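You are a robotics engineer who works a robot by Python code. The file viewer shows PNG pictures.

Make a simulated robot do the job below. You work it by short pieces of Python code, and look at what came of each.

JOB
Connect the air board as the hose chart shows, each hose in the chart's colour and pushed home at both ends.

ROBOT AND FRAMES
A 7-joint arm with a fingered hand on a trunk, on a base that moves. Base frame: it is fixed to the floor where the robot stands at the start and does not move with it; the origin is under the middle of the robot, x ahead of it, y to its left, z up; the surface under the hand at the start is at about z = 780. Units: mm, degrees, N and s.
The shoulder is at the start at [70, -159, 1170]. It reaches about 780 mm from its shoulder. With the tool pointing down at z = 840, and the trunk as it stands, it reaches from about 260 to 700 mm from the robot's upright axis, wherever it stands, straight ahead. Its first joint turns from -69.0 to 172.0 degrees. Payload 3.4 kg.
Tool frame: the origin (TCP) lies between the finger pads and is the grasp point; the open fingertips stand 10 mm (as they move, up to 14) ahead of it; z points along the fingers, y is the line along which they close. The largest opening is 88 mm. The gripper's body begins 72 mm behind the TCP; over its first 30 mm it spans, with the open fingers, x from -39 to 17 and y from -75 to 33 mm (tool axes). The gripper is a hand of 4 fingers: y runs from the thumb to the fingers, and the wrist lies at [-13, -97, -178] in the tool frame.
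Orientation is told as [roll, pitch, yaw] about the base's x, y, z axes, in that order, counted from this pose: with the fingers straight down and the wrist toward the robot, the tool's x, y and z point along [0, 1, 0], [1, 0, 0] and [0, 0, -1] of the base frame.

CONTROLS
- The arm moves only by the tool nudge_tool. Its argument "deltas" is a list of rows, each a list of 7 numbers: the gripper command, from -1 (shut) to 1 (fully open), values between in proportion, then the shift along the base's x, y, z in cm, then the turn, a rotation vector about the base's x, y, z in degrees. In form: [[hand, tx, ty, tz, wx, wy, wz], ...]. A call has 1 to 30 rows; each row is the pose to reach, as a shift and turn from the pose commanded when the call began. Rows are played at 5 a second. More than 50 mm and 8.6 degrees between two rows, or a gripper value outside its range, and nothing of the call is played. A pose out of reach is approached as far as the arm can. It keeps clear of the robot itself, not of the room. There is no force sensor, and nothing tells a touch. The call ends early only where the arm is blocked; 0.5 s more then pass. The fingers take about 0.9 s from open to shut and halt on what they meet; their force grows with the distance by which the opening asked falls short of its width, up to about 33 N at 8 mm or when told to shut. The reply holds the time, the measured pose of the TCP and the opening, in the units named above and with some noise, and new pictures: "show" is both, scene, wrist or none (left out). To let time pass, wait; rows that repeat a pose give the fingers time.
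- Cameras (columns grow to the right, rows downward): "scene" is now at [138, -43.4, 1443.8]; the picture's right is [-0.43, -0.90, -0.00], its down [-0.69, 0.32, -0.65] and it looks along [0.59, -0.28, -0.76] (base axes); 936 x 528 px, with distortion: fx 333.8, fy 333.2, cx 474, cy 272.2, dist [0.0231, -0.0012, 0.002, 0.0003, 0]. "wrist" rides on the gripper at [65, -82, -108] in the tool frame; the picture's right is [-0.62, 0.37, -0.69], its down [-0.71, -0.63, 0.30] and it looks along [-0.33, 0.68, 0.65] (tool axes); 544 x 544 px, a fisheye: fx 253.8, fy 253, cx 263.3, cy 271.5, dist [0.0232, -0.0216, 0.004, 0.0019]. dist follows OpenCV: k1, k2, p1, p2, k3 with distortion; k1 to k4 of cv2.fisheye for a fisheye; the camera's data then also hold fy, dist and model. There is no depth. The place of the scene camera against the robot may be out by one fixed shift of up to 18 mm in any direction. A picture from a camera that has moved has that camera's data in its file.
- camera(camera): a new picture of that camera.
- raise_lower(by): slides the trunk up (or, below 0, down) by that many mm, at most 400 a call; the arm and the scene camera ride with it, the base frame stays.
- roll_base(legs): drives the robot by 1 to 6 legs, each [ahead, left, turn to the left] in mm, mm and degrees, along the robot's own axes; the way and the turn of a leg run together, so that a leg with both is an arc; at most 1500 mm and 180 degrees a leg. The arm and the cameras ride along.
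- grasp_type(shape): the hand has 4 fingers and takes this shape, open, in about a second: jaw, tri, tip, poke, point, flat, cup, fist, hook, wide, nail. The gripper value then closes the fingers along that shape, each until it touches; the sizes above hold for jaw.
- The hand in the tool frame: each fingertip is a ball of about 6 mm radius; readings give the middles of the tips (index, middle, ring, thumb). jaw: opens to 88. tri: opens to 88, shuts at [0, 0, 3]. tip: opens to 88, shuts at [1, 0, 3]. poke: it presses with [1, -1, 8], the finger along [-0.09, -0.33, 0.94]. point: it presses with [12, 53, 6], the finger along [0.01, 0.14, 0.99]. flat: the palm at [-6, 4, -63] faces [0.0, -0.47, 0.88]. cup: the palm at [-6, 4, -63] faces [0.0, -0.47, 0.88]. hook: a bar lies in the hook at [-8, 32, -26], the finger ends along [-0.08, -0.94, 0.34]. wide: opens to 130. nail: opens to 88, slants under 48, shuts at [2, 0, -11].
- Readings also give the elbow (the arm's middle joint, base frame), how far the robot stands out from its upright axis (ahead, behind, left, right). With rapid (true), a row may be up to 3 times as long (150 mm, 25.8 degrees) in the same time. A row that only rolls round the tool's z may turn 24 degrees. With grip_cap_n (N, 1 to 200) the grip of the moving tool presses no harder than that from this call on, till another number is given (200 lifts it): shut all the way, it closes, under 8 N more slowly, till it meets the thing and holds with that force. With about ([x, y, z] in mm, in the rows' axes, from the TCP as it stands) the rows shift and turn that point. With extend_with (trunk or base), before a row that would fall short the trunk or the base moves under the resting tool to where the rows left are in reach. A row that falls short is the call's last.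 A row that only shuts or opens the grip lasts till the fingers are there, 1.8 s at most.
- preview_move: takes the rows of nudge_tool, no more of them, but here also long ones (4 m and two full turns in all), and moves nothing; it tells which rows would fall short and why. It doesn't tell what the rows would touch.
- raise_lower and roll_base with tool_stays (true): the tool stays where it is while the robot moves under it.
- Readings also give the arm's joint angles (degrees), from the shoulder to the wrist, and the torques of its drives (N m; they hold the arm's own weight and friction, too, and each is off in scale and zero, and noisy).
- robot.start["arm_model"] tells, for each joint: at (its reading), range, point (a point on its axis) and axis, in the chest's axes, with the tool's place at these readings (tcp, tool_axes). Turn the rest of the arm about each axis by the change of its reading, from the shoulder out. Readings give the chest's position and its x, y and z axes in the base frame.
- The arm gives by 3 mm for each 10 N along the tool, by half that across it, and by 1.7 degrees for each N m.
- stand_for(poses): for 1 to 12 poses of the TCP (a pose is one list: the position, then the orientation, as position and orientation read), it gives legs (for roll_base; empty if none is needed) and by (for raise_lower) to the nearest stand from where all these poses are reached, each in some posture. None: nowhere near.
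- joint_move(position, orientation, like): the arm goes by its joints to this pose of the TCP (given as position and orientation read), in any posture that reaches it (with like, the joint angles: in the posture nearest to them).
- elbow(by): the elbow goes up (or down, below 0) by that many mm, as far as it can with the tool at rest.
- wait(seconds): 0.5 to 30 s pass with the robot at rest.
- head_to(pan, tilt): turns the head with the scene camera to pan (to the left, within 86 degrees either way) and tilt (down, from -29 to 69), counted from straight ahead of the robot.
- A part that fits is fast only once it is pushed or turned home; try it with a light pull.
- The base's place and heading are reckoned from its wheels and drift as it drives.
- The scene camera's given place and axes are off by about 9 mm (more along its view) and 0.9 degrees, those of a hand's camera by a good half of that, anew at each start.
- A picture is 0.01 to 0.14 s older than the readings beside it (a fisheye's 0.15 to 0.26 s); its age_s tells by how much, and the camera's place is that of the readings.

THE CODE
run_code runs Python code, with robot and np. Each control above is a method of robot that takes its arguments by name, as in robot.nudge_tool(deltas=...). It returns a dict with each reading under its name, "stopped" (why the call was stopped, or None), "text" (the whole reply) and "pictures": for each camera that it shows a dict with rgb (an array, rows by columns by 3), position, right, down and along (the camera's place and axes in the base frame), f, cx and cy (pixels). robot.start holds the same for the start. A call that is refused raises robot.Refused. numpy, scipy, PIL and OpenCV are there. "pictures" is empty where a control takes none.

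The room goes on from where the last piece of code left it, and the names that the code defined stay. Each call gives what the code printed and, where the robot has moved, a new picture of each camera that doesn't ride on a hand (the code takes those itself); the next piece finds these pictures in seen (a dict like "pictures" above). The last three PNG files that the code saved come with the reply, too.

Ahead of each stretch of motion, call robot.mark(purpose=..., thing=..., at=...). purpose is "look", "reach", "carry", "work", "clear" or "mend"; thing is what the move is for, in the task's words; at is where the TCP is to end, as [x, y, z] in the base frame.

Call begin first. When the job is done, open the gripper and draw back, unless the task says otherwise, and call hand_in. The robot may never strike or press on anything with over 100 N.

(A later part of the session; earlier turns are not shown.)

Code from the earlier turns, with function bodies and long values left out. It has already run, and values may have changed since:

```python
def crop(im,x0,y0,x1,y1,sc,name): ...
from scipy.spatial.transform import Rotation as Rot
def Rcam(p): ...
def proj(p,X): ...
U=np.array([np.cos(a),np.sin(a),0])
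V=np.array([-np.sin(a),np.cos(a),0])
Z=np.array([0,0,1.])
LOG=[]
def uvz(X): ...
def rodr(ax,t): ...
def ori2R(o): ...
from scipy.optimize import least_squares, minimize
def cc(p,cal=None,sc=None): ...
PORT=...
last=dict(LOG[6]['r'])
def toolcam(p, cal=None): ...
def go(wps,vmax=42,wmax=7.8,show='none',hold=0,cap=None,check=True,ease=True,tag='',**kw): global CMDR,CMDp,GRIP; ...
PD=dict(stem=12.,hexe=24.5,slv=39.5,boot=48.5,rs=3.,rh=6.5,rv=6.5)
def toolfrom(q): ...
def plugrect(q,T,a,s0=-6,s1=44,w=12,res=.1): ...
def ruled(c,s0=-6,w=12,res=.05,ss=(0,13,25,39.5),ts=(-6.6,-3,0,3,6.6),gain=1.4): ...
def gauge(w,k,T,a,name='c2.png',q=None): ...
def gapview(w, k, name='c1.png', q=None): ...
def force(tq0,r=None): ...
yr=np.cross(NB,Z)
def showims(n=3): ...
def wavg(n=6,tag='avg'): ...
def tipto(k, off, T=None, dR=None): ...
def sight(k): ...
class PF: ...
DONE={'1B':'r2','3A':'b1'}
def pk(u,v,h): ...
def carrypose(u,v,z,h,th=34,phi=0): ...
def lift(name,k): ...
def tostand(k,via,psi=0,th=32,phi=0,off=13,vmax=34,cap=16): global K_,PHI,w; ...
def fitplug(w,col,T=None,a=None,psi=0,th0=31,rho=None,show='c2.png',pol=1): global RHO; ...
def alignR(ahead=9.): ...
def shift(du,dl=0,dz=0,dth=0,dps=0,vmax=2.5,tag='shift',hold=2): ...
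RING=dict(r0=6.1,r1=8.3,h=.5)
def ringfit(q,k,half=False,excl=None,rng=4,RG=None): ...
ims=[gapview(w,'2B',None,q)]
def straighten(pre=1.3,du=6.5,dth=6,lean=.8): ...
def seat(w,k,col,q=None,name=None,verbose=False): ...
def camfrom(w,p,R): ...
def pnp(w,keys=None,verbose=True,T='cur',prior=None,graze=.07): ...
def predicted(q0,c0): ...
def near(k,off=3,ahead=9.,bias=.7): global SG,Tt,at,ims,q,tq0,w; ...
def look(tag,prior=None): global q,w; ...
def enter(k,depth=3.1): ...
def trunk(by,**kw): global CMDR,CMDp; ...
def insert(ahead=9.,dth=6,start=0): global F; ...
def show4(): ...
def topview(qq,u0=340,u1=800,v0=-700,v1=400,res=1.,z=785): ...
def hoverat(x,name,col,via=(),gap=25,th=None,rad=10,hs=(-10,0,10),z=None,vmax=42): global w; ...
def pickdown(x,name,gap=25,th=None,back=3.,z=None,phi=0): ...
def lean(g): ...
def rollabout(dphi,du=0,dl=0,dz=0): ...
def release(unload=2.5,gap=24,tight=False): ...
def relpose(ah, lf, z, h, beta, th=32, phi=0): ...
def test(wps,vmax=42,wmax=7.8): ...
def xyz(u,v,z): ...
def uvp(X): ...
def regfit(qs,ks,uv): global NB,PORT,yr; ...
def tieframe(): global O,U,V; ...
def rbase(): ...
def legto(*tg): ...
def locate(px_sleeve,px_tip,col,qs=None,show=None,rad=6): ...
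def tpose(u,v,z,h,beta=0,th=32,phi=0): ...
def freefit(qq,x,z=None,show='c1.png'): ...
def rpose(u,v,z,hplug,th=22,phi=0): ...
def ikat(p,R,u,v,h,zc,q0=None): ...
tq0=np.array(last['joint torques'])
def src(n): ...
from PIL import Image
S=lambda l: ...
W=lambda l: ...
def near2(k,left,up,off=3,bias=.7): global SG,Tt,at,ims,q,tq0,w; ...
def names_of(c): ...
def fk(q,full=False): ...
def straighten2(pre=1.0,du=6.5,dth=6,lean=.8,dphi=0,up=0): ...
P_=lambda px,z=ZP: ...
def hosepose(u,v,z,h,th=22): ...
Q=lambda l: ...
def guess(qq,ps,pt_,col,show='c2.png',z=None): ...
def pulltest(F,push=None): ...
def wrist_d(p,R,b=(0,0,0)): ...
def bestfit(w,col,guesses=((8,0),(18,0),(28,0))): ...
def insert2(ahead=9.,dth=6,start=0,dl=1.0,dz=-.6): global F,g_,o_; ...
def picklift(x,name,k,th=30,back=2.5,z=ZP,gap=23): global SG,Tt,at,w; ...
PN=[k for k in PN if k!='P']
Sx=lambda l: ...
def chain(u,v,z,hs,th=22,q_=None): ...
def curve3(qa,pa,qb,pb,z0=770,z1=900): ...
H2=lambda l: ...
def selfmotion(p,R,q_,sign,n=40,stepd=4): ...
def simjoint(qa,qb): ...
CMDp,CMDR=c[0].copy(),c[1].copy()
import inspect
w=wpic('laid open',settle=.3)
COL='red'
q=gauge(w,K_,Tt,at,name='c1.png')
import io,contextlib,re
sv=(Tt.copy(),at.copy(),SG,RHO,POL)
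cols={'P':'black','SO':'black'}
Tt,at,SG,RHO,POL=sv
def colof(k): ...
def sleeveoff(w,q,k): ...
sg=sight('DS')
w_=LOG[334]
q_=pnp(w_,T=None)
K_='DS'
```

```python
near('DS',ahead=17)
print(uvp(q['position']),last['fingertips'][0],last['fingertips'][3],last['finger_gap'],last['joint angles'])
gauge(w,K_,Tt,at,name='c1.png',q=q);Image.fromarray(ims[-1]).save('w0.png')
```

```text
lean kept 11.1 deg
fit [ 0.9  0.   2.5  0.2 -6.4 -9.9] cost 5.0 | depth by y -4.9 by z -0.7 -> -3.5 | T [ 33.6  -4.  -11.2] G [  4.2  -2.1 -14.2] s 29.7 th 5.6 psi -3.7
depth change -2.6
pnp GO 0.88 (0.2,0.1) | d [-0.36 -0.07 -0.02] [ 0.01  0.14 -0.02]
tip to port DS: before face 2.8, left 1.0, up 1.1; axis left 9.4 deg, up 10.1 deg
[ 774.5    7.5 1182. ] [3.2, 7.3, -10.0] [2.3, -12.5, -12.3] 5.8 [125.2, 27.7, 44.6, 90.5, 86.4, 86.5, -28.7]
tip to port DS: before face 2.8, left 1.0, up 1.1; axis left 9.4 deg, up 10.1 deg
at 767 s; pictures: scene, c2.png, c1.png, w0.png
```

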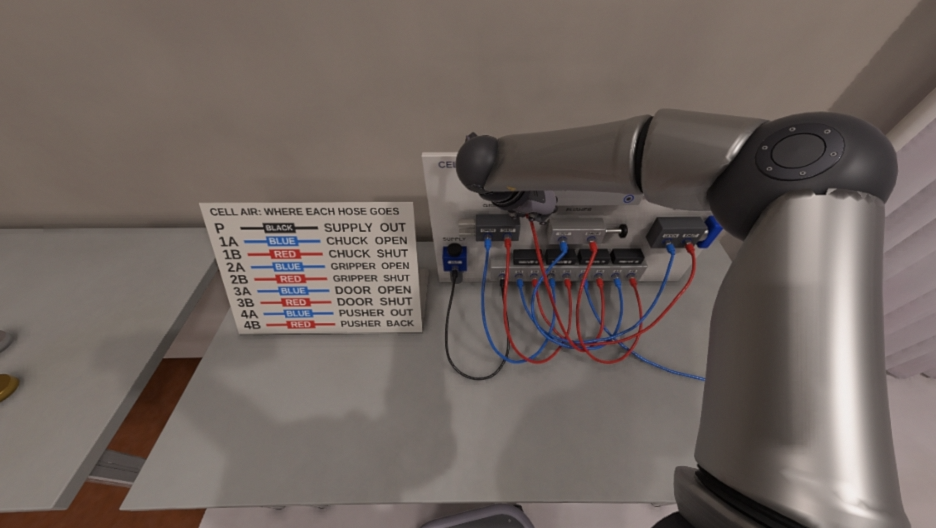

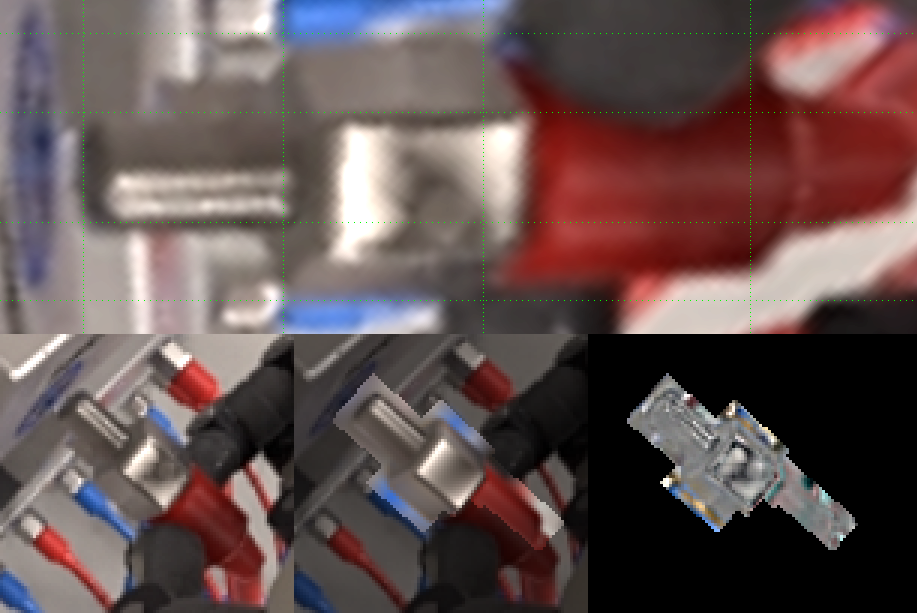

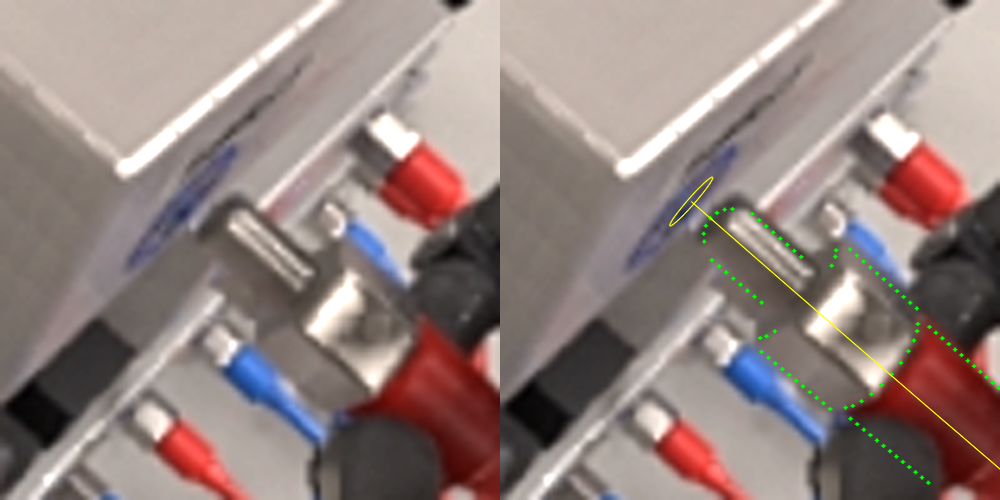

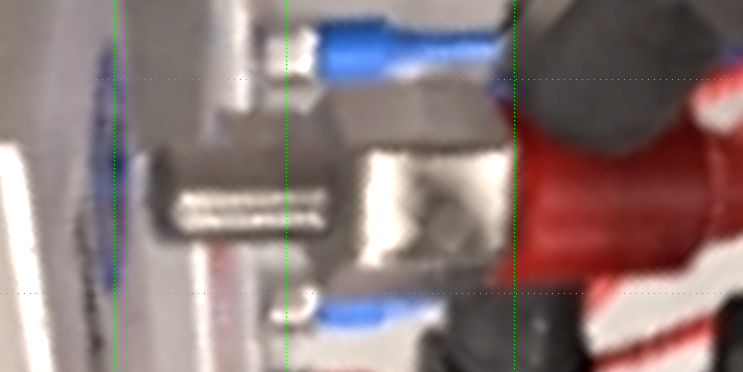

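```python
def ringcentre(q,k):
    res=.05;c=plugrect(q,PORT[k],NB,s0=-4,s1=2.2,w=13,res=res).astype(float);ch=(c[...,2]-.5*(c[...,0]+c[...,1]))/(c.sum(2)+30)
    ch=np.clip(ch-np.percentile(ch,60),0,None);t=np.arange(13,-13,-res)[:len(ch)];s=np.arange(-4,2.2,res)[:ch.shape[1]]
    pr=ch.sum(1);i=np.where(pr>.4*np.percentile(pr,90))[0];ps=ch.sum(0)
    return .5*(t[i[0]]+t[i[-1]]),t[i[0]]-t[i[-1]],(pr*t).sum()/pr.sum(),(ps*s).sum()/ps.sum()
print(RING,ringcentre(q,'DS'),ringfit(q,'DS',half=False,excl=None,rng=6),proj(q,[PORT['DS']+RING['h']*NB]))
p_,R_=toolfrom(q);Tw=p_+R_@Tt;aw=R_@at
tiles=[]
for (ww,qq_) in ((w,q),):
    c=plugrect(qq_,Tw,aw,s0=-8,s1=44,w=11,res=.05);tiles.append(ruled(c,s0=-8,w=11,res=.05,ss=(0,12,24,40),ts=(-7.5,-3,0,3,7.5),gain=1.8))
for i in (-3,-2):
    pass
idx=[i for i,p in enumerate(LOG) if p['tag'] in('lifted','DS stand')][-2:]
for i in idx:
    qq_=camfrom(LOG[i],p_,R_);c=plugrect(qq_,Tw,aw,s0=-8,s1=44,w=11,res=.05);tiles.append(ruled(c,s0=-8,w=11,res=.05,ss=(0,12,24,40),ts=(-7.5,-3,0,3,7.5),gain=1.8))
Image.fromarray(np.vstack(tiles)).save('c1.png')
```

```text
{'r0': 6.55, 'r1': 9.05, 'h': 0.5} (np.float64(0.899999999999828), np.float64(15.800000000000225), np.float64(1.0366941989381904), np.float64(-0.26022154496190525)) (array([230.3, 265. ]), np.float64(0.7324305176734924), array([-0.8,  1.8])) [[231.1 263.2]]
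at 767 s; pictures: c1.png
```

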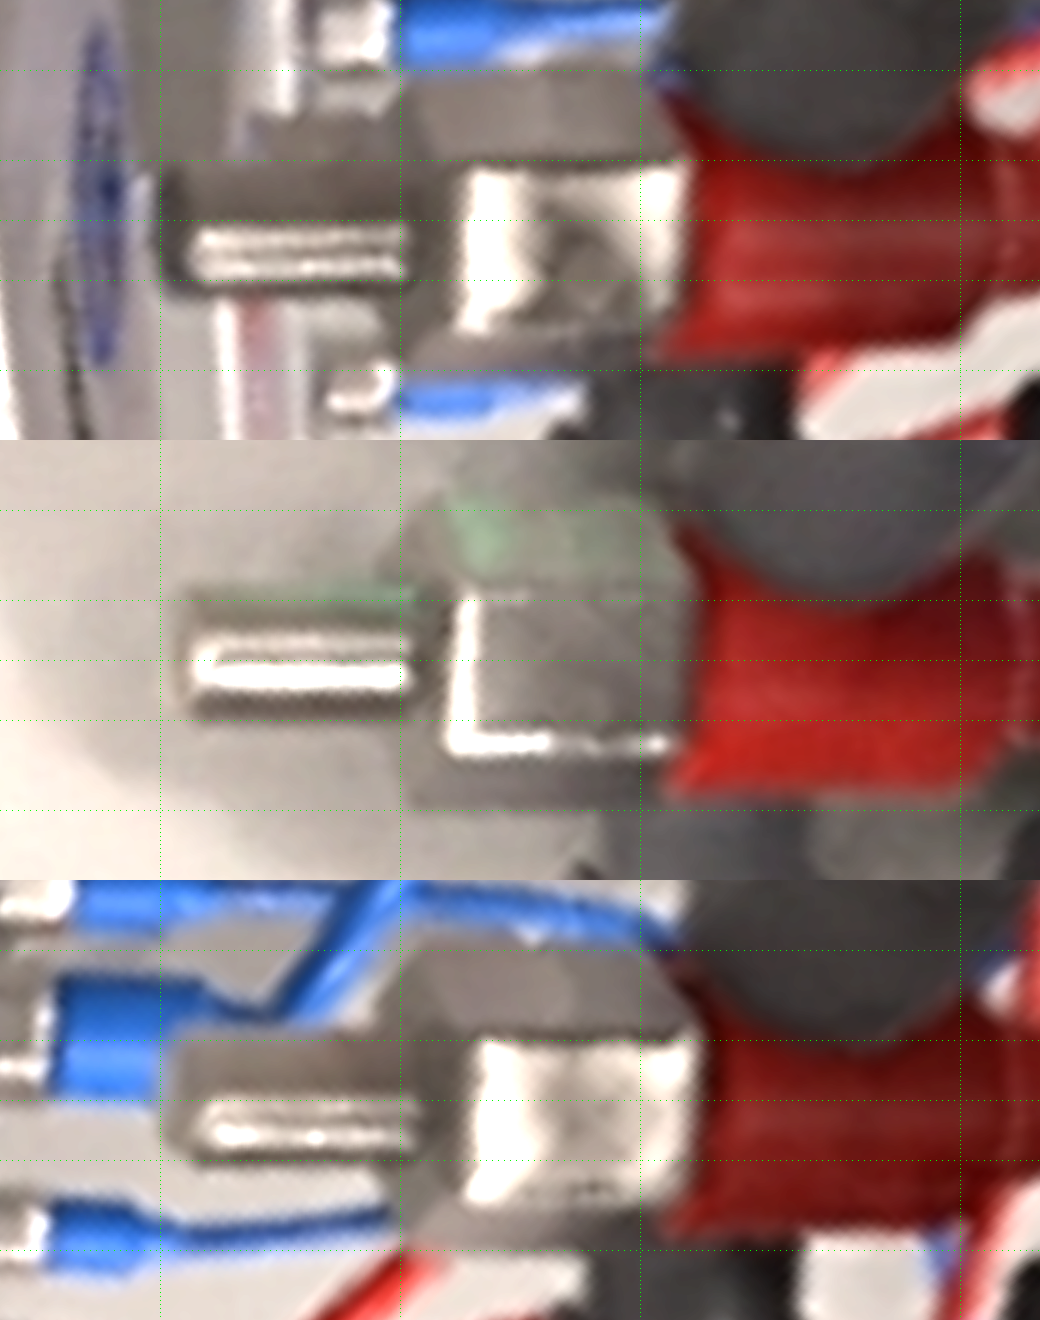

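```python
def pnp(w,keys=None,verbose=True,T='cur',prior=None,graze=.04):
    q=cc(w) if prior is None else camfrom(w,*prior);sp=1.3 if prior is None else .6;obs=[];ex=None
    if isinstance(T,str): T=(Tt,at)
    if T is not None:
        p,R=toolfrom(q);ex=[(p+R@(T[0]-4*T[1]),p+R@(T[0]-12*T[1]),4.2),(p+R@(T[0]-20*T[1]),p+R@(T[0]-60*T[1]),9.5)]
    for k in keys or PN:
        d=PORT[k]-q['position'];D=np.linalg.norm(d);dn=d/D
        if dn@NB<(graze if k==K_ else .07) or dn@q['along']<.42 or D>280: continue
        f=ringfit(q,k,half=k in DONE,excl=ex,rng=int(np.clip((3.5 if prior is None else 2.2)*q['f']/D,3,9)))
        if f and f[1]>(.82 if k in DONE else .6 if k==K_ else .75): obs.append((k,f[0],f[1]))
    w['obs']=obs
    if not obs: print('no ports');return q
    X=np.array([PORT[k]+RING['h']*NB for k,_,_ in obs]);uv=np.array([o[1] for o in obs]);man=lambda k:k=='P' or k[0] in'1234'
    sg=np.array([np.hypot(.15*(2.5 if k in DONE else 1),(.1 if k==K_ else .25 if man(k) and man(K_) else .4)*q['f']/np.linalg.norm(PORT[k]-q['position'])) for k,_,_ in obs])[:,None]
    def mk(x):
        R=Rot.from_rotvec(np.radians(x[3:])).as_matrix()@Rcam(q);o=dict(q);o.update(position=q['position']+x[:3],right=R[:,0],down=R[:,1],along=R[:,2]);return o
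    o=least_squares(lambda x:np.r_[((proj(mk(x),X)-uv)/sg).ravel(),x[:3]/sp,x[3:]/.2],np.zeros(6),loss='soft_l1',f_scale=1.5)
    if verbose:
        with np.printoptions(precision=2): print('pnp',' '.join('%s %.2f (%.1f,%.1f)'%(k,s,*e) for (k,_,s),e in zip(obs,proj(mk(o.x),X)-uv)),'| d',uvz(o.x[:3]),o.x[3:])
    return mk(o.x)
c_=toolcam(w)['position'];d_=Tt-15*at-c_;d_/=np.linalg.norm(d_);n_=np.cross(at,d_);n_/=np.linalg.norm(n_)
G_=Tt-SG*at;Tt=Tt-.45*n_;at=(Tt-G_)/np.linalg.norm(Tt-G_)
q=pnp(w,keys=['DS'],prior=toolfrom(q));print(ringcentre(q,'DS'));gauge(w,K_,Tt,at,name=None,q=q);print(Tt,at)
if abs(ringcentre(q,'DS')[2])<.4:
    g_,o_,F=enter('DS')
showims(2)
```

```text
pnp DS 0.73 (0.0,-0.0) | d [ 0.2  -0.44  0.4 ] [-0.16 -0.01  0.02]
(np.float64(-0.0750000000001858), np.float64(15.750000000000224), np.float64(0.06869221727815684), np.float64(-0.5691990617303461))
tip to port DS: before face 2.5, left -0.0, up 2.1; axis left 8.8 deg, up 10.7 deg
[ 33.3  -2.6 -10.3] [ 1.  -0.   0.1]
enter: gap 11.2 off 2.0 | F [2.9 0.6 0.8] fg 5.7 | pinch before 27.0 left -4.7 up -5.4 | tip(est) before -1.7 deep -0.0 across -0.2 | cam before 10 | 1 rings
at 768 s; pictures: scene, c1.png
```

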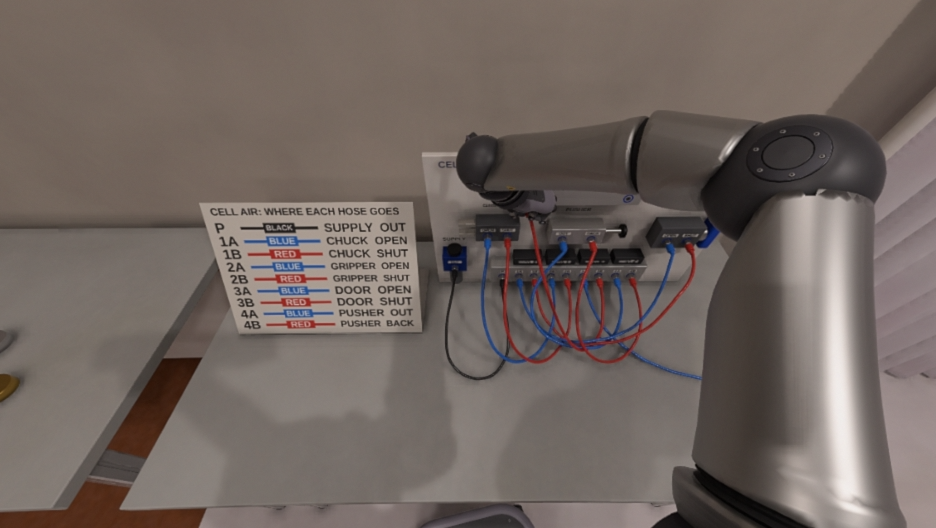

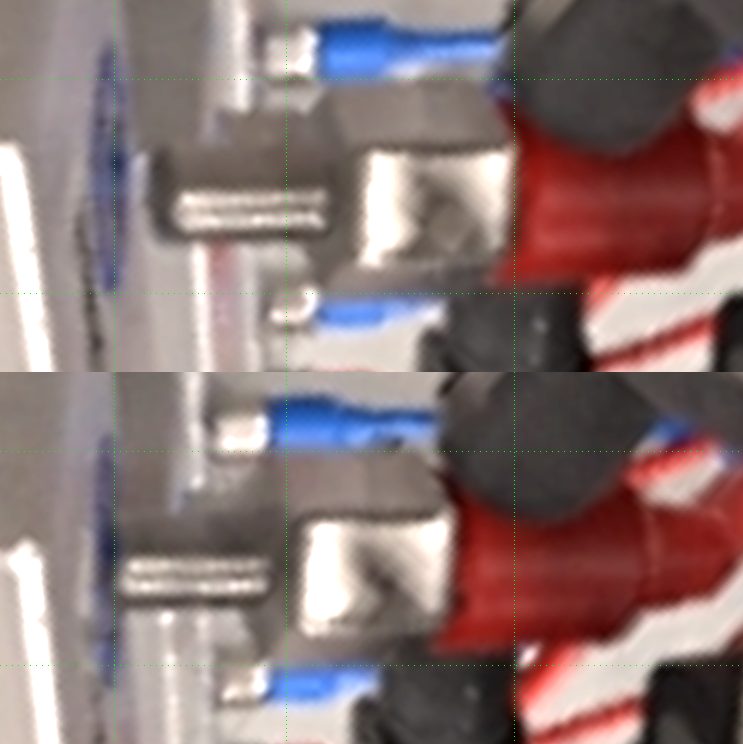

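```python
g_,o_,F=straighten2(dth=6,pre=1.2,du=5.8,lean=.5)
print(last['fingertips'][0],last['fingertips'][3])
showims(2)
```

```text
straighten: gap 11.8 off 2.4 | F [13.7  4.9  4.9] fg 5.0 | pinch before 26.6 left -0.6 up -1.5 | tip(est) before -1.5 deep -8.1 across -1.0 | cam before 22 | 3 rings
[3.4, 8.5, -9.2] [1.3, -11.4, -12.4]
at 771 s; pictures: scene, c1.png
```

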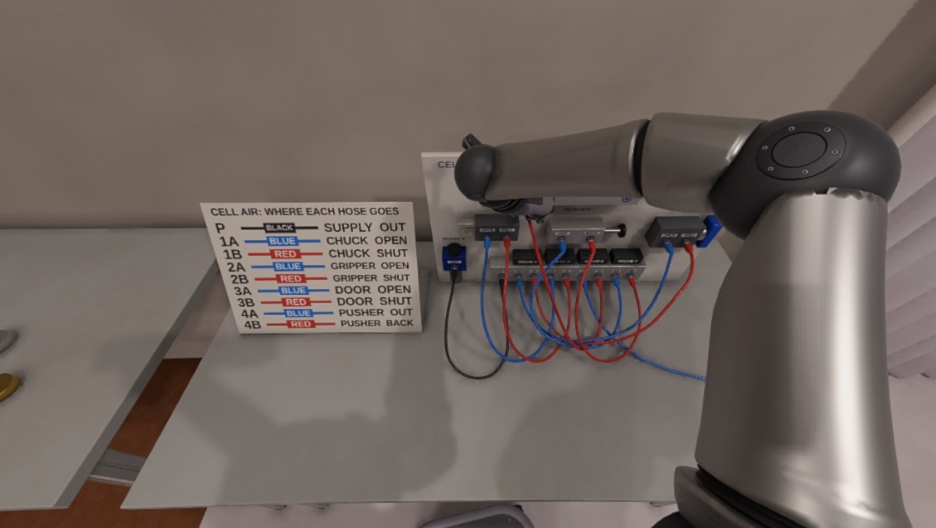

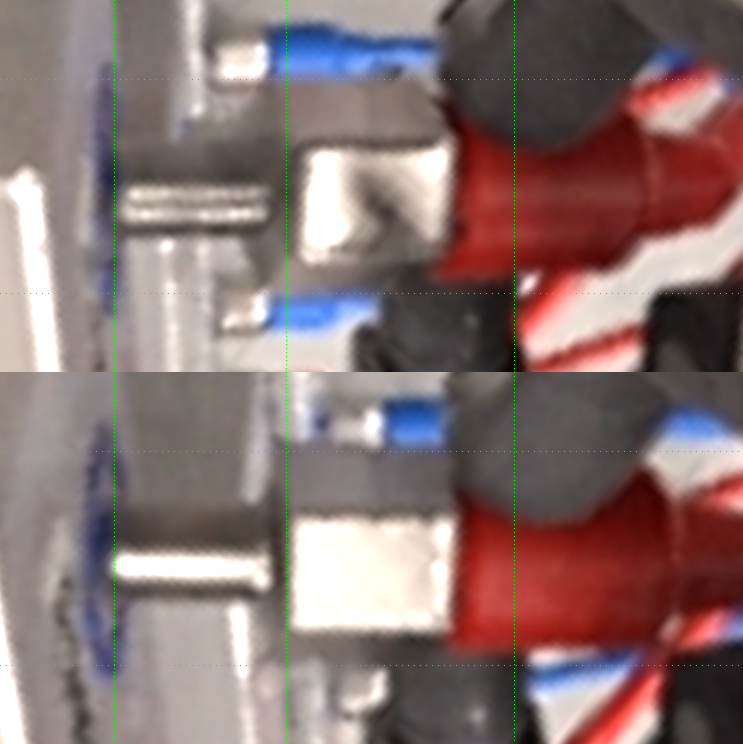

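```python
w=wavg(3,'DS stuck');q=pnp(w,prior=toolfrom(q))
p_,R_=toolfrom(q)
for th0,ps in ((15,0),(22,4),(28,6),(22,-4)):
    T_,a_,s_=fitplug(w,COL,psi=ps,th0=th0,show=None)
    e2=p_+R_@T_-PORT['DS'];aw=R_@a_;sg=sight('DS')
    print('   tip before %.1f deep %.1f across %.1f | axis left %.1f up %.1f'%(-e2@NB,e2@sg,e2@np.cross(NB,sg),-np.degrees(aw@yr),np.degrees(aw[2])))
T_,a_,s_=fitplug(w,COL,psi=4,th0=22)
gauge(w,K_,T_,a_,name='c1.png',q=q);print(uvz(sg),uvz(np.cross(NB,sg)),ringcentre(q,'DS'))
```

```text
pnp GO 0.89 (0.1,-0.1) GS 0.91 (-0.2,-0.1) DS 0.83 (0.0,0.0) | d [-0.02 -0.09 -0.  ] [-0.03 -0.02 -0.01]
fit [  0.7  -0.2   3.4   2.1  -3.  -11.4] cost 4.5 | depth by y -3.8 by z 0.8 -> -2.8 | T [32.  -3.5 -9.2] G [  4.   -1.8 -14.7] s 28.6 th 11.3 psi -3.6
   tip before -0.6 deep -7.4 across 0.5 | axis left 12.6 up 12.4
fit [  0.7  -0.1   2.3   1.9 -11.8 -11.6] cost 4.5 | depth by y -4.0 by z 0.4 -> -3.0 | T [ 32.5  -4.3 -10. ] G [  4.1  -1.7 -14.6] s 28.9 th 9.2 psi -5.1
   tip before -0.6 deep -8.6 across 0.5 | axis left 14.1 up 14.3
fit [  0.3  -0.1   1.7   1.8 -12.2 -11.3] cost 4.5 | depth by y -3.4 by z 1.1 -> -2.6 | T [32.1 -3.5 -9.2] G [  3.9  -1.9 -14.8] s 28.7 th 11.2 psi -3.3
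   tip before -0.7 deep -7.5 across 0.4 | axis left 12.4 up 12.5
fit [  1.   -0.1   3.9   1.7   3.2 -11.6] cost 4.6 | depth by y -3.0 by z 1.4 -> -2.3 | T [32.  -3.6 -9.3] G [  3.8  -2.  -14.9] s 28.8 th 11.2 psi -3.2
   tip before -0.6 deep -7.5 across 0.4 | axis left 12.3 up 12.5
fit [  0.7  -0.1   2.3   1.9 -11.8 -11.6] cost 4.5 | depth by y -4.0 by z 0.4 -> -3.0 | T [ 32.5  -4.3 -10. ] G [  4.1  -1.7 -14.6] s 28.9 th 9.2 psi -5.1
tip to port DS: before face -0.6, left 6.0, up 6.2; axis left 14.1 deg, up 14.3 deg
[ 0.  -0.7 -0.8] [-0.   0.8 -0.7] (np.float64(-0.5500000000001926), np.float64(16.10000000000023), np.float64(-1.1251372234535872), np.float64(-0.9726750776548492))
at 771 s; pictures: c2.png, c1.png
```

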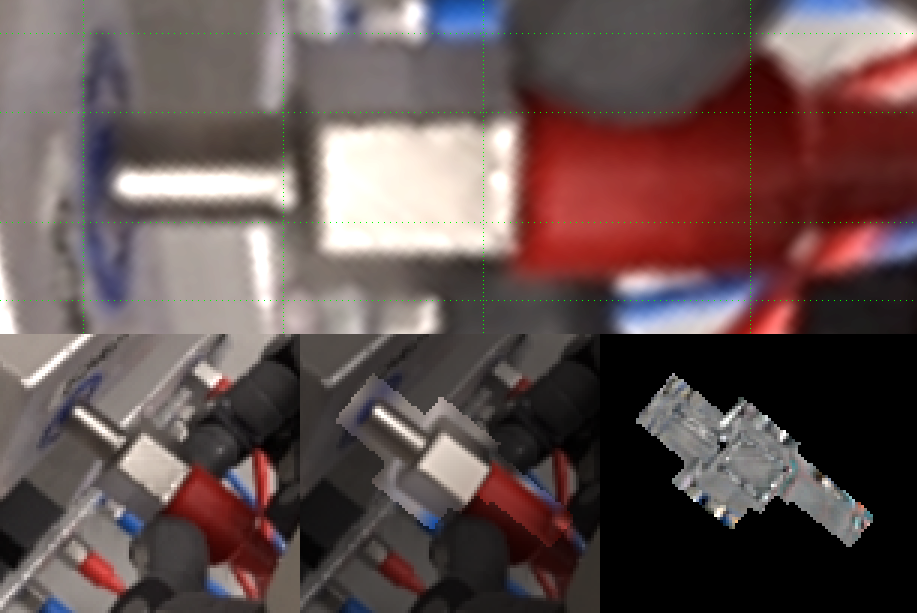

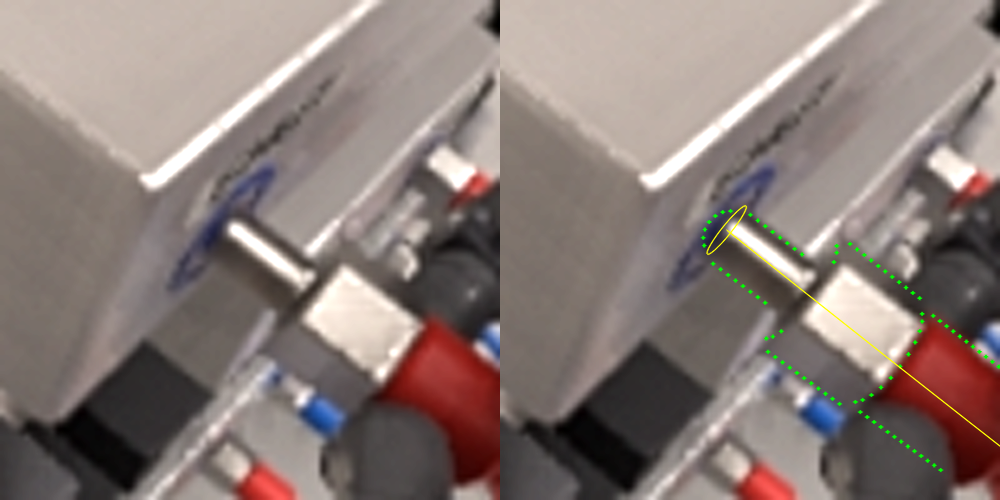

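```python
robot.mark(purpose='mend',thing='red plug at DOOR SHUT',at=list(CMDp-11*NB))
q0=q;sg=sight('DS')
go([(CMDp-7*NB+3.5*yr-1*Z,CMDR),(CMDp-11.5*NB+4*yr-1.2*Z+3*sg,CMDR)],vmax=5,hold=3,ease=False)
w=wavg(3,'DS back');print(force(tq0),last['finger_gap'],last['fingertips'][0],last['fingertips'][3])
Tt,at,SG=bestfit(w,COL,((8,0),(15,0),(22,4),(28,0)));q=gauge(w,K_,Tt,at,name='c1.png');print(uvp(q['position']))
Image.fromarray(gapview(w,K_,None,q)).save('w0.png')
```

```text
[-0.1 -0.   0.1] 5.8 [3.1, 7.7, -10.0] [3.5, -12.2, -12.3]
8 0 fit [  1.    0.1  -3.7   0.2   1.  -16.1] cost 4.9 | depth by y 4.2 by z 8.0 -> 1.8 | T [ 34.5  -3.9 -16. ] G [  1.8  -4.2 -16.4] s 32.7 th 0.7 psi 0.5
15 0 fit [  0.5   0.   -2.    0.9  -1.6 -15.9] cost 4.8 | depth by y 1.5 by z 6.1 -> 0.2 | T [ 35.   -4.5 -16.4] G [  2.3  -3.5 -16.1] s 32.7 th -0.5 psi -1.8
22 4 fit [  0.4  -0.1  -0.6  -0.6   3.2 -22.8] cost 5.4 | depth by y 1.4 by z 5.0 -> 0.2 | T [32.1 -0.1 -8.4] G [  3.4  -3.5 -15.8] s 29.8 th 14.4 psi 6.6
28 0 fit [-0.4 -0.5  7.1 -2.7 -8.   0. ] cost 5.6 | depth by y -8.2 by z -4.2 -> -5.8 | T [26.1 -2.7  2.1] G [  3.4  -1.2 -13.3] s 27.4 th 34.1 psi -3.0
fit [  0.5   0.   -2.    0.9  -1.6 -15.9] cost 4.8 | depth by y 1.5 by z 6.1 -> 0.2 | T [ 35.   -4.5 -16.4] G [  2.3  -3.5 -16.1] s 32.7 th -0.5 psi -1.8
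pnp GO 0.89 (-0.2,0.1) GS 0.88 (0.1,0.1) DS 0.88 (0.0,-0.0) | d [-2.01 -0.35  0.59] [ 0.03  0.05 -0.06]
tip to port DS: before face 4.1, left 3.4, up 11.9; axis left 10.6 deg, up 23.8 deg
[ 762.1    5.9 1185.9]
at 772 s; pictures: scene, c2.png, c1.png, w0.png
```

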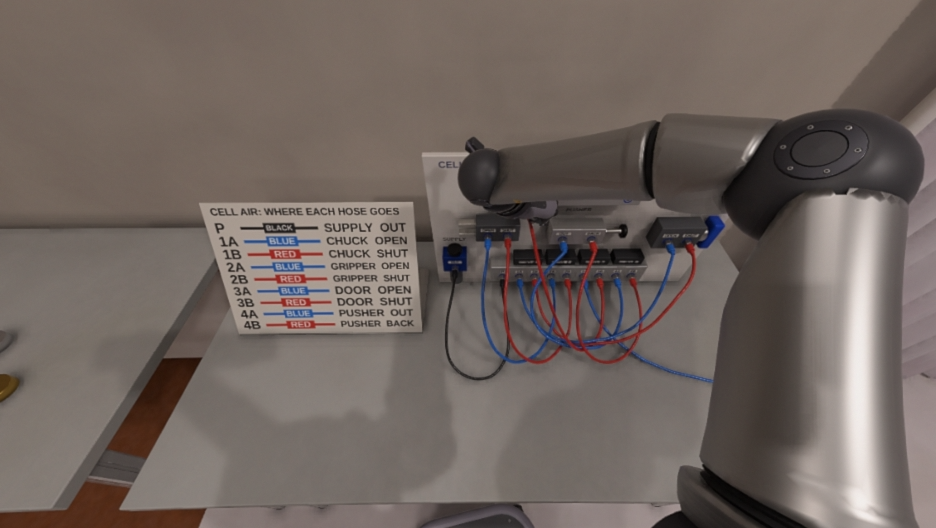

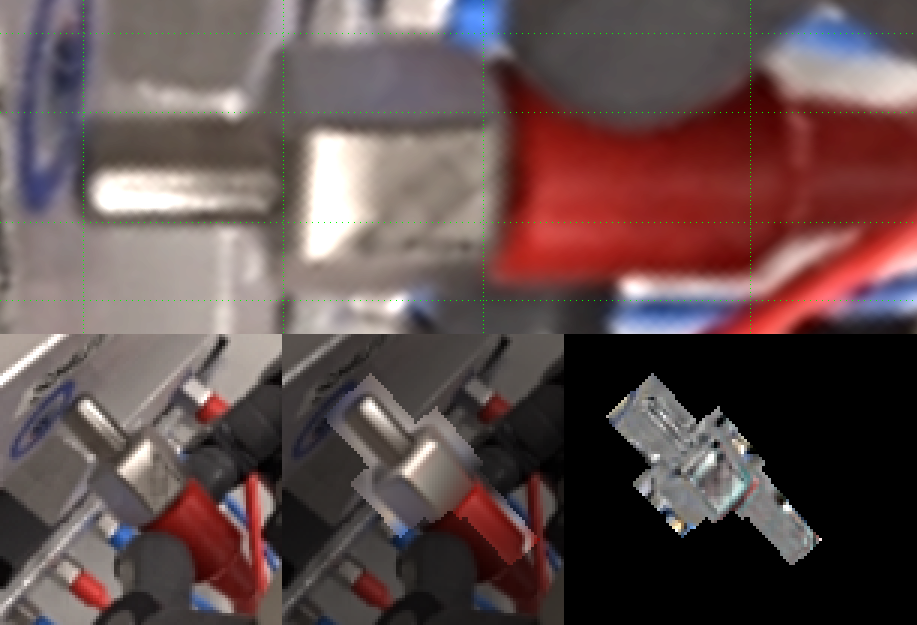

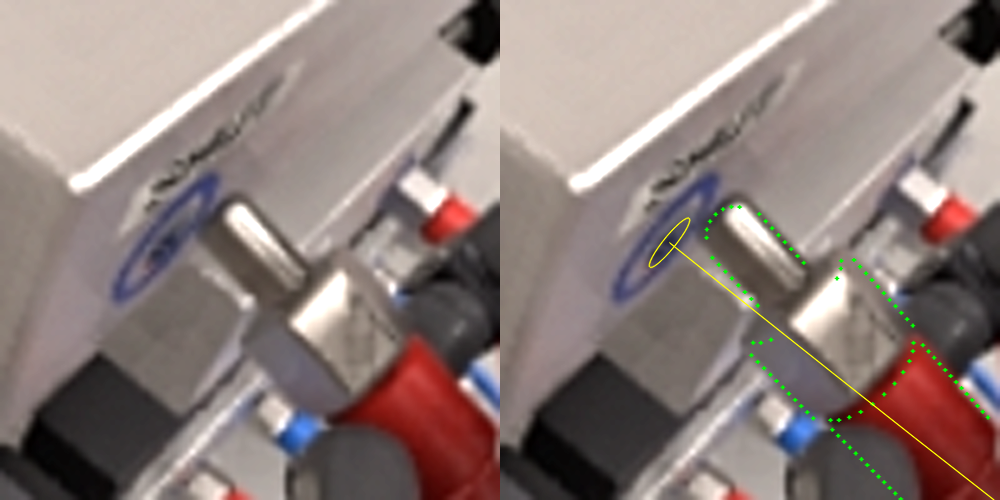

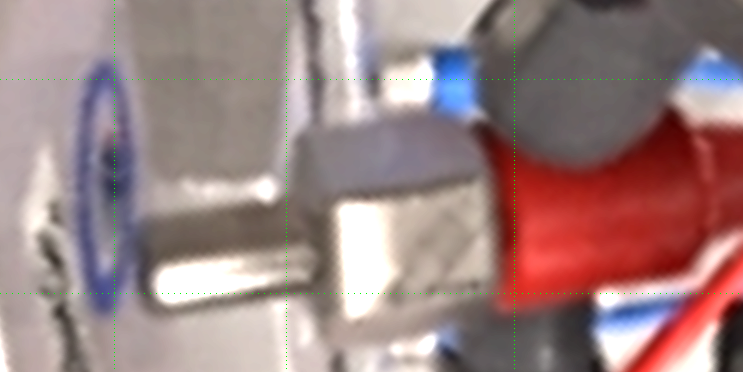

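```python
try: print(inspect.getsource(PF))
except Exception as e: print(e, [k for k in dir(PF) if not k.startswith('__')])
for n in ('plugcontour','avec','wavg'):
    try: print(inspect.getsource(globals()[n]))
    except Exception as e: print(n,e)
qt=toolcam(w);qt['rgb']=w['rgb']
c=plugrect(qt,Tt,at,s0=-4,s1=46,w=11,res=.035);Image.fromarray(ruled(c,s0=-4,w=11,res=.035,ss=(0,12,24,40),ts=(-7.5,0,7.5),gain=1.9)).save('c1.png')
```

```text
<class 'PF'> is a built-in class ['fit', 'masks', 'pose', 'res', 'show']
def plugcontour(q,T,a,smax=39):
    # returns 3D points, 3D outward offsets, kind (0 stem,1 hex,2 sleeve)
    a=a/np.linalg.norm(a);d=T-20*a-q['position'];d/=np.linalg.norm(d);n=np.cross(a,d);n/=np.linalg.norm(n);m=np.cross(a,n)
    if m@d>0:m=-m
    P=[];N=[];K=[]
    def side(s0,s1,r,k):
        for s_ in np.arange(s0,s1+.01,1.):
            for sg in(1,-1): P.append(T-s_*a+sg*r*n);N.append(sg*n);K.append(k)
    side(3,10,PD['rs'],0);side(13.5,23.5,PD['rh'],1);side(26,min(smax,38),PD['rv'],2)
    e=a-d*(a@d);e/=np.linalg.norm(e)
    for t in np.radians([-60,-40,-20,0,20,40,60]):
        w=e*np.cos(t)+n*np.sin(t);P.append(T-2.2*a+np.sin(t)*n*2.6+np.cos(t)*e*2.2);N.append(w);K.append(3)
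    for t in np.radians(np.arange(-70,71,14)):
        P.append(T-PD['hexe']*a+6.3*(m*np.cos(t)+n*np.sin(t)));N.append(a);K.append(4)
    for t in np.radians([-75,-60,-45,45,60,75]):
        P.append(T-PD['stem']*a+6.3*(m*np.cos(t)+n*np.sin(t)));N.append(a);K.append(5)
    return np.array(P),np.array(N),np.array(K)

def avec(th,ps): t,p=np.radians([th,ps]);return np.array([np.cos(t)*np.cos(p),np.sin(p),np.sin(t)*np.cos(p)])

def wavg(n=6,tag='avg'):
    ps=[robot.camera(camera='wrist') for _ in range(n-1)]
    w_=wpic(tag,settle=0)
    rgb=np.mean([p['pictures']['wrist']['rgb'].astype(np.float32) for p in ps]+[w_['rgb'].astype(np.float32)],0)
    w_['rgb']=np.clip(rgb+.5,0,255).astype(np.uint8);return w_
at 772 s; pictures: c1.png
```

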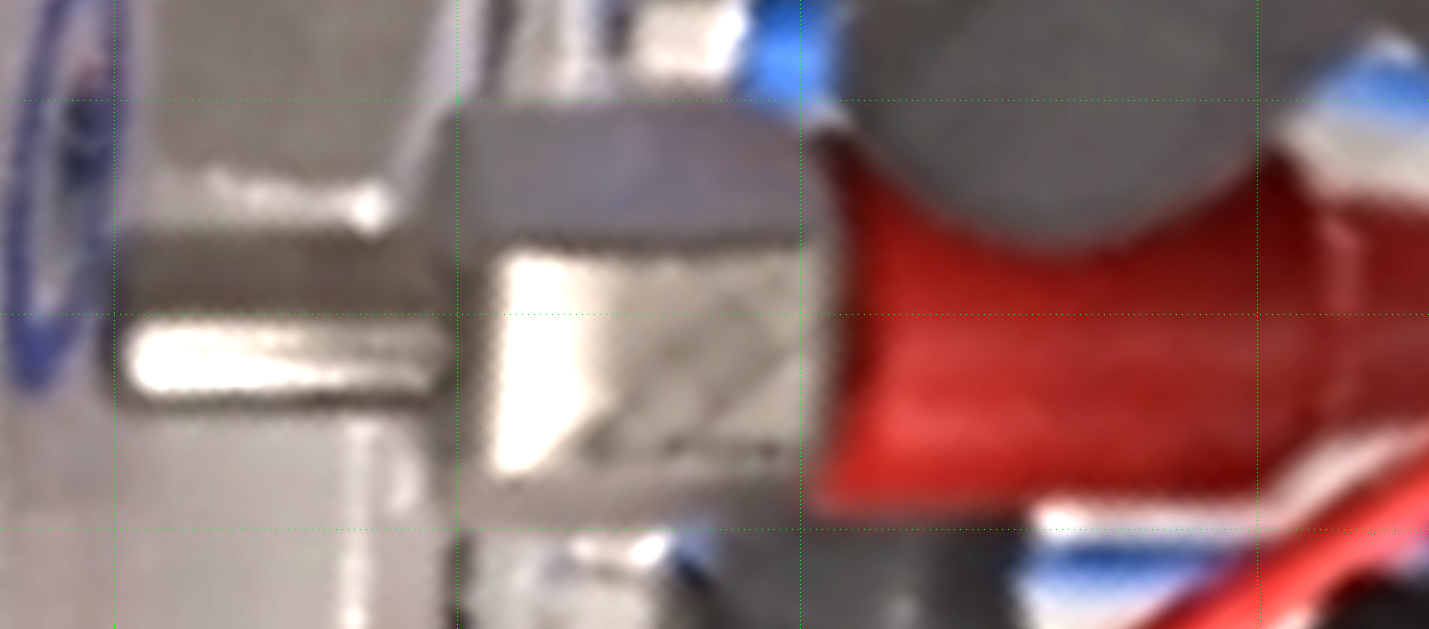

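```python
def manualpose(w,T,a,tip,nut,tilt,gy=None,wsize=.4):
    # tip, nut: (s,t) in the strip of (T,a) of the tip's centre and of the centre of the nut's rear face; tilt: toward the camera
    c=toolcam(w)['position'];d=T-15*a-c;d/=np.linalg.norm(d);n=np.cross(a,d);n/=np.linalg.norm(n)
    r0=T-tip[0]*a+tip[1]*n-c;r0/=np.linalg.norm(r0);r1=T-nut[0]*a+nut[1]*n-c;r1/=np.linalg.norm(r1)
    rm=(r0+r1)/np.linalg.norm(r0+r1);e=(r0-r1)/np.linalg.norm(r0-r1);t=np.radians(tilt);a2=e*np.cos(t)-rm*np.sin(t)
    l=np.linalg.lstsq(np.c_[r0,-r1],24*a2,rcond=None)[0];T2=c+l[0]*r0
    ft=np.array(last['fingertips']);mid=.5*(ft[0]+ft[3]);s=(T2-mid)@a2;G=T2-s*a2
    gy=mid[1] if gy is None else gy;kk=(gy-c[1])/(G[1]-c[1]);dd=(kk-1)*np.linalg.norm(G-c)
    k2=1+(kk-1)*(1-wsize);T3=c+(T2-c)*k2;s=(T3-mid)@a2;G=T3-s*a2
    print('depth by y vs by size %.1f | T'%dd,T3,'G',G,'s %.1f th %.1f psi %.1f'%(s,np.degrees(np.arctan2(a2[2],a2[0])),np.degrees(np.arcsin(a2[1]))))
    return T3,a2,s
print(PD)
Tf,af=Tt.copy(),at.copy()
for tl in (8.5,12.5,10.5):
    T_,a_,s_=manualpose(w,Tf,af,(0.1,-.15),(24.5,-.15),tl,gy=-2.25)
    p_,R_=toolfrom(q);e2=p_+R_@T_-PORT['DS'];aw=R_@a_;sg=sight('DS');ac=np.cross(NB,sg)
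    print('   tip before %.1f deep %.1f across %.1f | lean to camera %.1f across %.1f'%(-e2@NB,e2@sg,e2@ac,-np.degrees(aw@sg),np.degrees(aw@ac)))
Tt,at,SG=T_,a_,s_
c=plugrect(qt,Tt,at,s0=-4,s1=46,w=11,res=.035);Image.fromarray(ruled(c,s0=-4,w=11,res=.035,ss=(0,12,24,40),ts=(-7.5,0,7.5),gain=1.9)).save('c1.png')
```

```text
{'stem': 12.0, 'hexe': 24.0, 'slv': 40.0, 'boot': 48.5, 'rs': 3.2, 'rh': 7.2, 'rv': 6.6}
depth by y vs by size 0.9 | T [ 33.1   0.9 -11. ] G [  3.9  -2.5 -15.1] s 29.7 th 8.1 psi 6.4
   tip before 2.8 deep -3.5 across -5.5 | lean to camera 14.0 across -8.0
depth by y vs by size 1.4 | T [ 33.6  -0.7 -12.6] G [  3.7  -2.6 -15.3] s 30.1 th 5.2 psi 3.7
   tip before 3.2 deep -5.7 across -5.4 | lean to camera 17.8 across -7.8
depth by y vs by size 1.1 | T [ 33.3   0.1 -11.8] G [  3.8  -2.5 -15.2] s 29.9 th 6.6 psi 5.1
   tip before 3.0 deep -4.6 across -5.5 | lean to camera 15.9 across -7.9
at 772 s; pictures: c1.png
```

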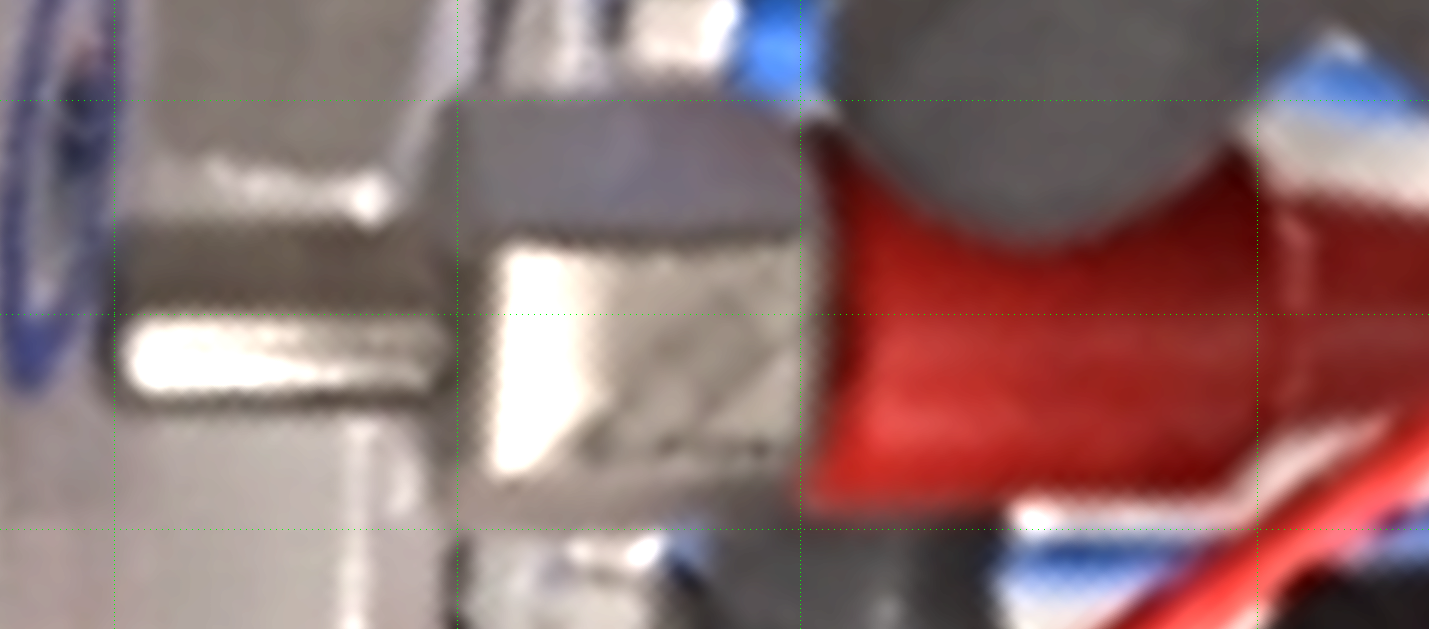

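```python
def near3(k,lean,off=3,deep=0):
    global w,q,tq0,ims
    c0=(CMDp.copy(),CMDR.copy());q0=q;p,R=toolfrom(q);aw=R@at;sg=sight(k)
    tg=NB*np.cos(np.radians(lean))-sg*np.sin(np.radians(lean));ax=np.cross(aw,tg);dR=rodr(ax/np.linalg.norm(ax),np.arcsin(np.linalg.norm(ax)))
    p1,R1=tipto(k,off,dR=dR);go([(p1+deep*sg,R1)],vmax=6,wmax=3,hold=3);tq0=np.array(last['joint torques'])
    w=wavg(3,k+' near');q=pnp(w,prior=predicted(q0,c0));ims=[gapview(w,k,None,q)];where()
def where():
    p_,R_=toolfrom(q);e2=p_+R_@Tt-PORT[K_];aw=R_@at;sg=sight(K_);ac=np.cross(NB,sg)
    print('tip before %.1f deep %.1f across %.1f | lean to camera %.1f across %.1f | cam before %.1f | fg %.1f'%(-e2@NB,e2@sg,e2@ac,-np.degrees(aw@sg),np.degrees(aw@ac),-(q['position']-PORT[K_])@NB,last['finger_gap']))
def handstrip(w,res=.05):
    qt=toolcam(w);qt['rgb']=w['rgb'];c=plugrect(qt,Tt,at,s0=-8,s1=46,w=11,res=res);return ruled(c,s0=-8,w=11,res=res,ss=(0,12,24,40),ts=(-7.5,-3.2,0,3.2,7.5),gain=1.9)
robot.mark(purpose='mend',thing='red plug at DOOR SHUT',at=list(PORT['DS']-33*NB))
near3('DS',10,off=3,deep=-.5);print(ringcentre(q,'DS'))
Image.fromarray(handstrip(w)).save('c1.png');Image.fromarray(ims[-1]).save('c2.png');crop(w['rgb'],150,190,350,390,5,'w0.png')
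```

```text
pnp DS 0.71 (0.0,-0.0) | d [-0.23 -0.28  0.22] [-0.08  0.06 -0.05]
tip before 3.4 deep -0.5 across -0.6 | lean to camera 9.9 across -0.4 | cam before 13.7 | fg 6.3
(np.float64(-0.27500000000018865), np.float64(15.050000000000214), np.float64(0.5293812026683454), np.float64(-0.6466443801652763))
at 773 s; pictures: scene, c1.png, c2.png, w0.png
```

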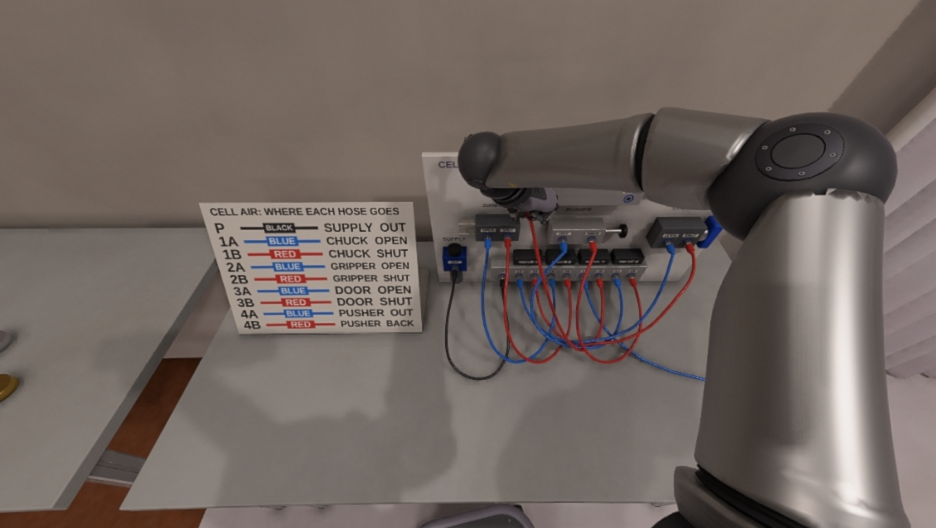

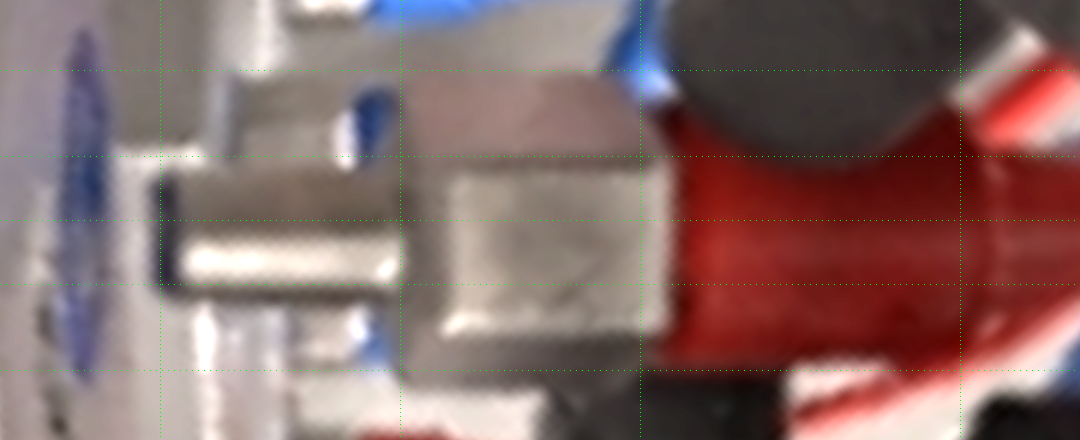

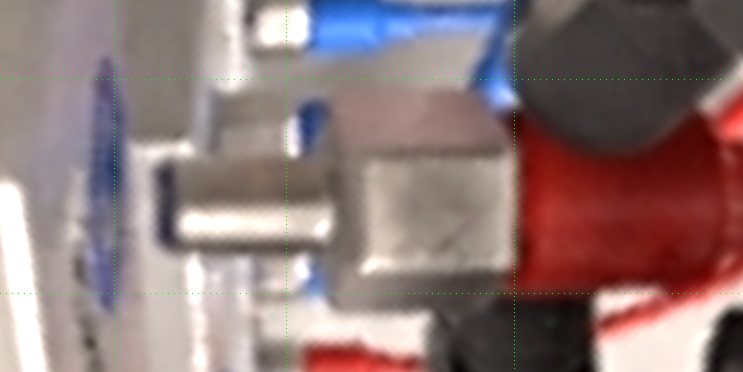

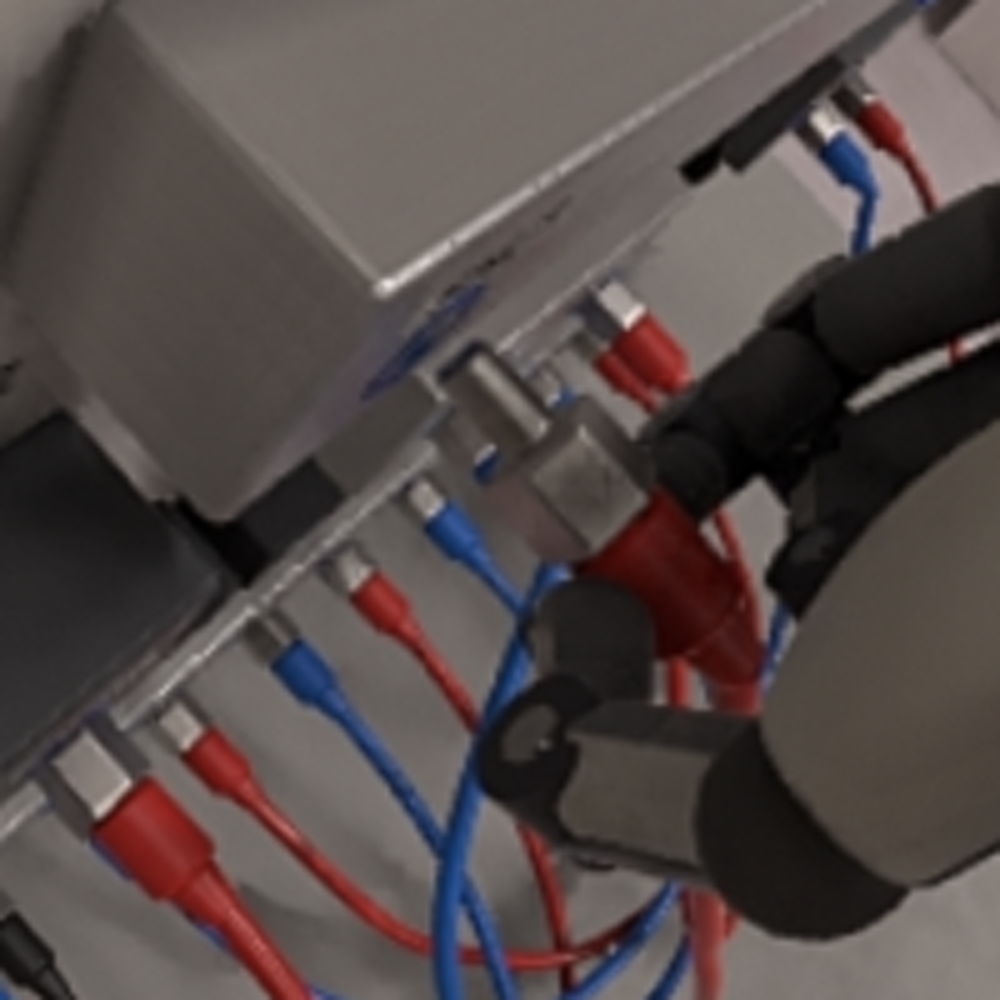

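```python
def acrossfix(t0,t1):
    global Tt,at
    c_=toolcam(w)['position'];d_=Tt-15*at-c_;d_/=np.linalg.norm(d_);n_=np.cross(at,d_);n_/=np.linalg.norm(n_)
    G_=Tt-SG*at+t1*n_;Tt=Tt+t0*n_;at=(Tt-G_)/np.linalg.norm(Tt-G_)
acrossfix(-.8,-.5);where()
def enter3(k,depth=3.0,deep=-.5):
    robot.mark(purpose='work',thing='push the %s plug home in %s'%(COL,k),at=list(PORT[k]-19*NB))
    p1,R1=tipto(k,-depth);p1=p1+deep*sight(k);c0=(CMDp.copy(),CMDR.copy());q0=q
    go([(p1-(depth+1.5)*NB,R1),(p1,R1)],vmax=2.5,hold=2);p,R=predicted(q0,c0);return look('enter',prior=(p-(.5+.48*max(0,force(tq0)[0]))*NB,R))
qn,cn,wn=q,(CMDp.copy(),CMDR.copy()),w
g_,o_,F=enter3('DS')
showims(2);Image.fromarray(handstrip(w)).save('c2.png')
```

```text
tip before 3.4 deep -0.5 across -1.4 | lean to camera 9.9 across -1.0 | cam before 13.7 | fg 6.3
enter: gap 11.6 off -3.0 | F [ 1.8  0.6 -0.4] fg 6.2 | pinch before 28.0 left -2.7 up -3.8 | tip(est) before -1.4 deep -0.5 across 0.1 | cam before 9 | 1 rings
at 775 s; pictures: scene, c1.png, c2.png
```

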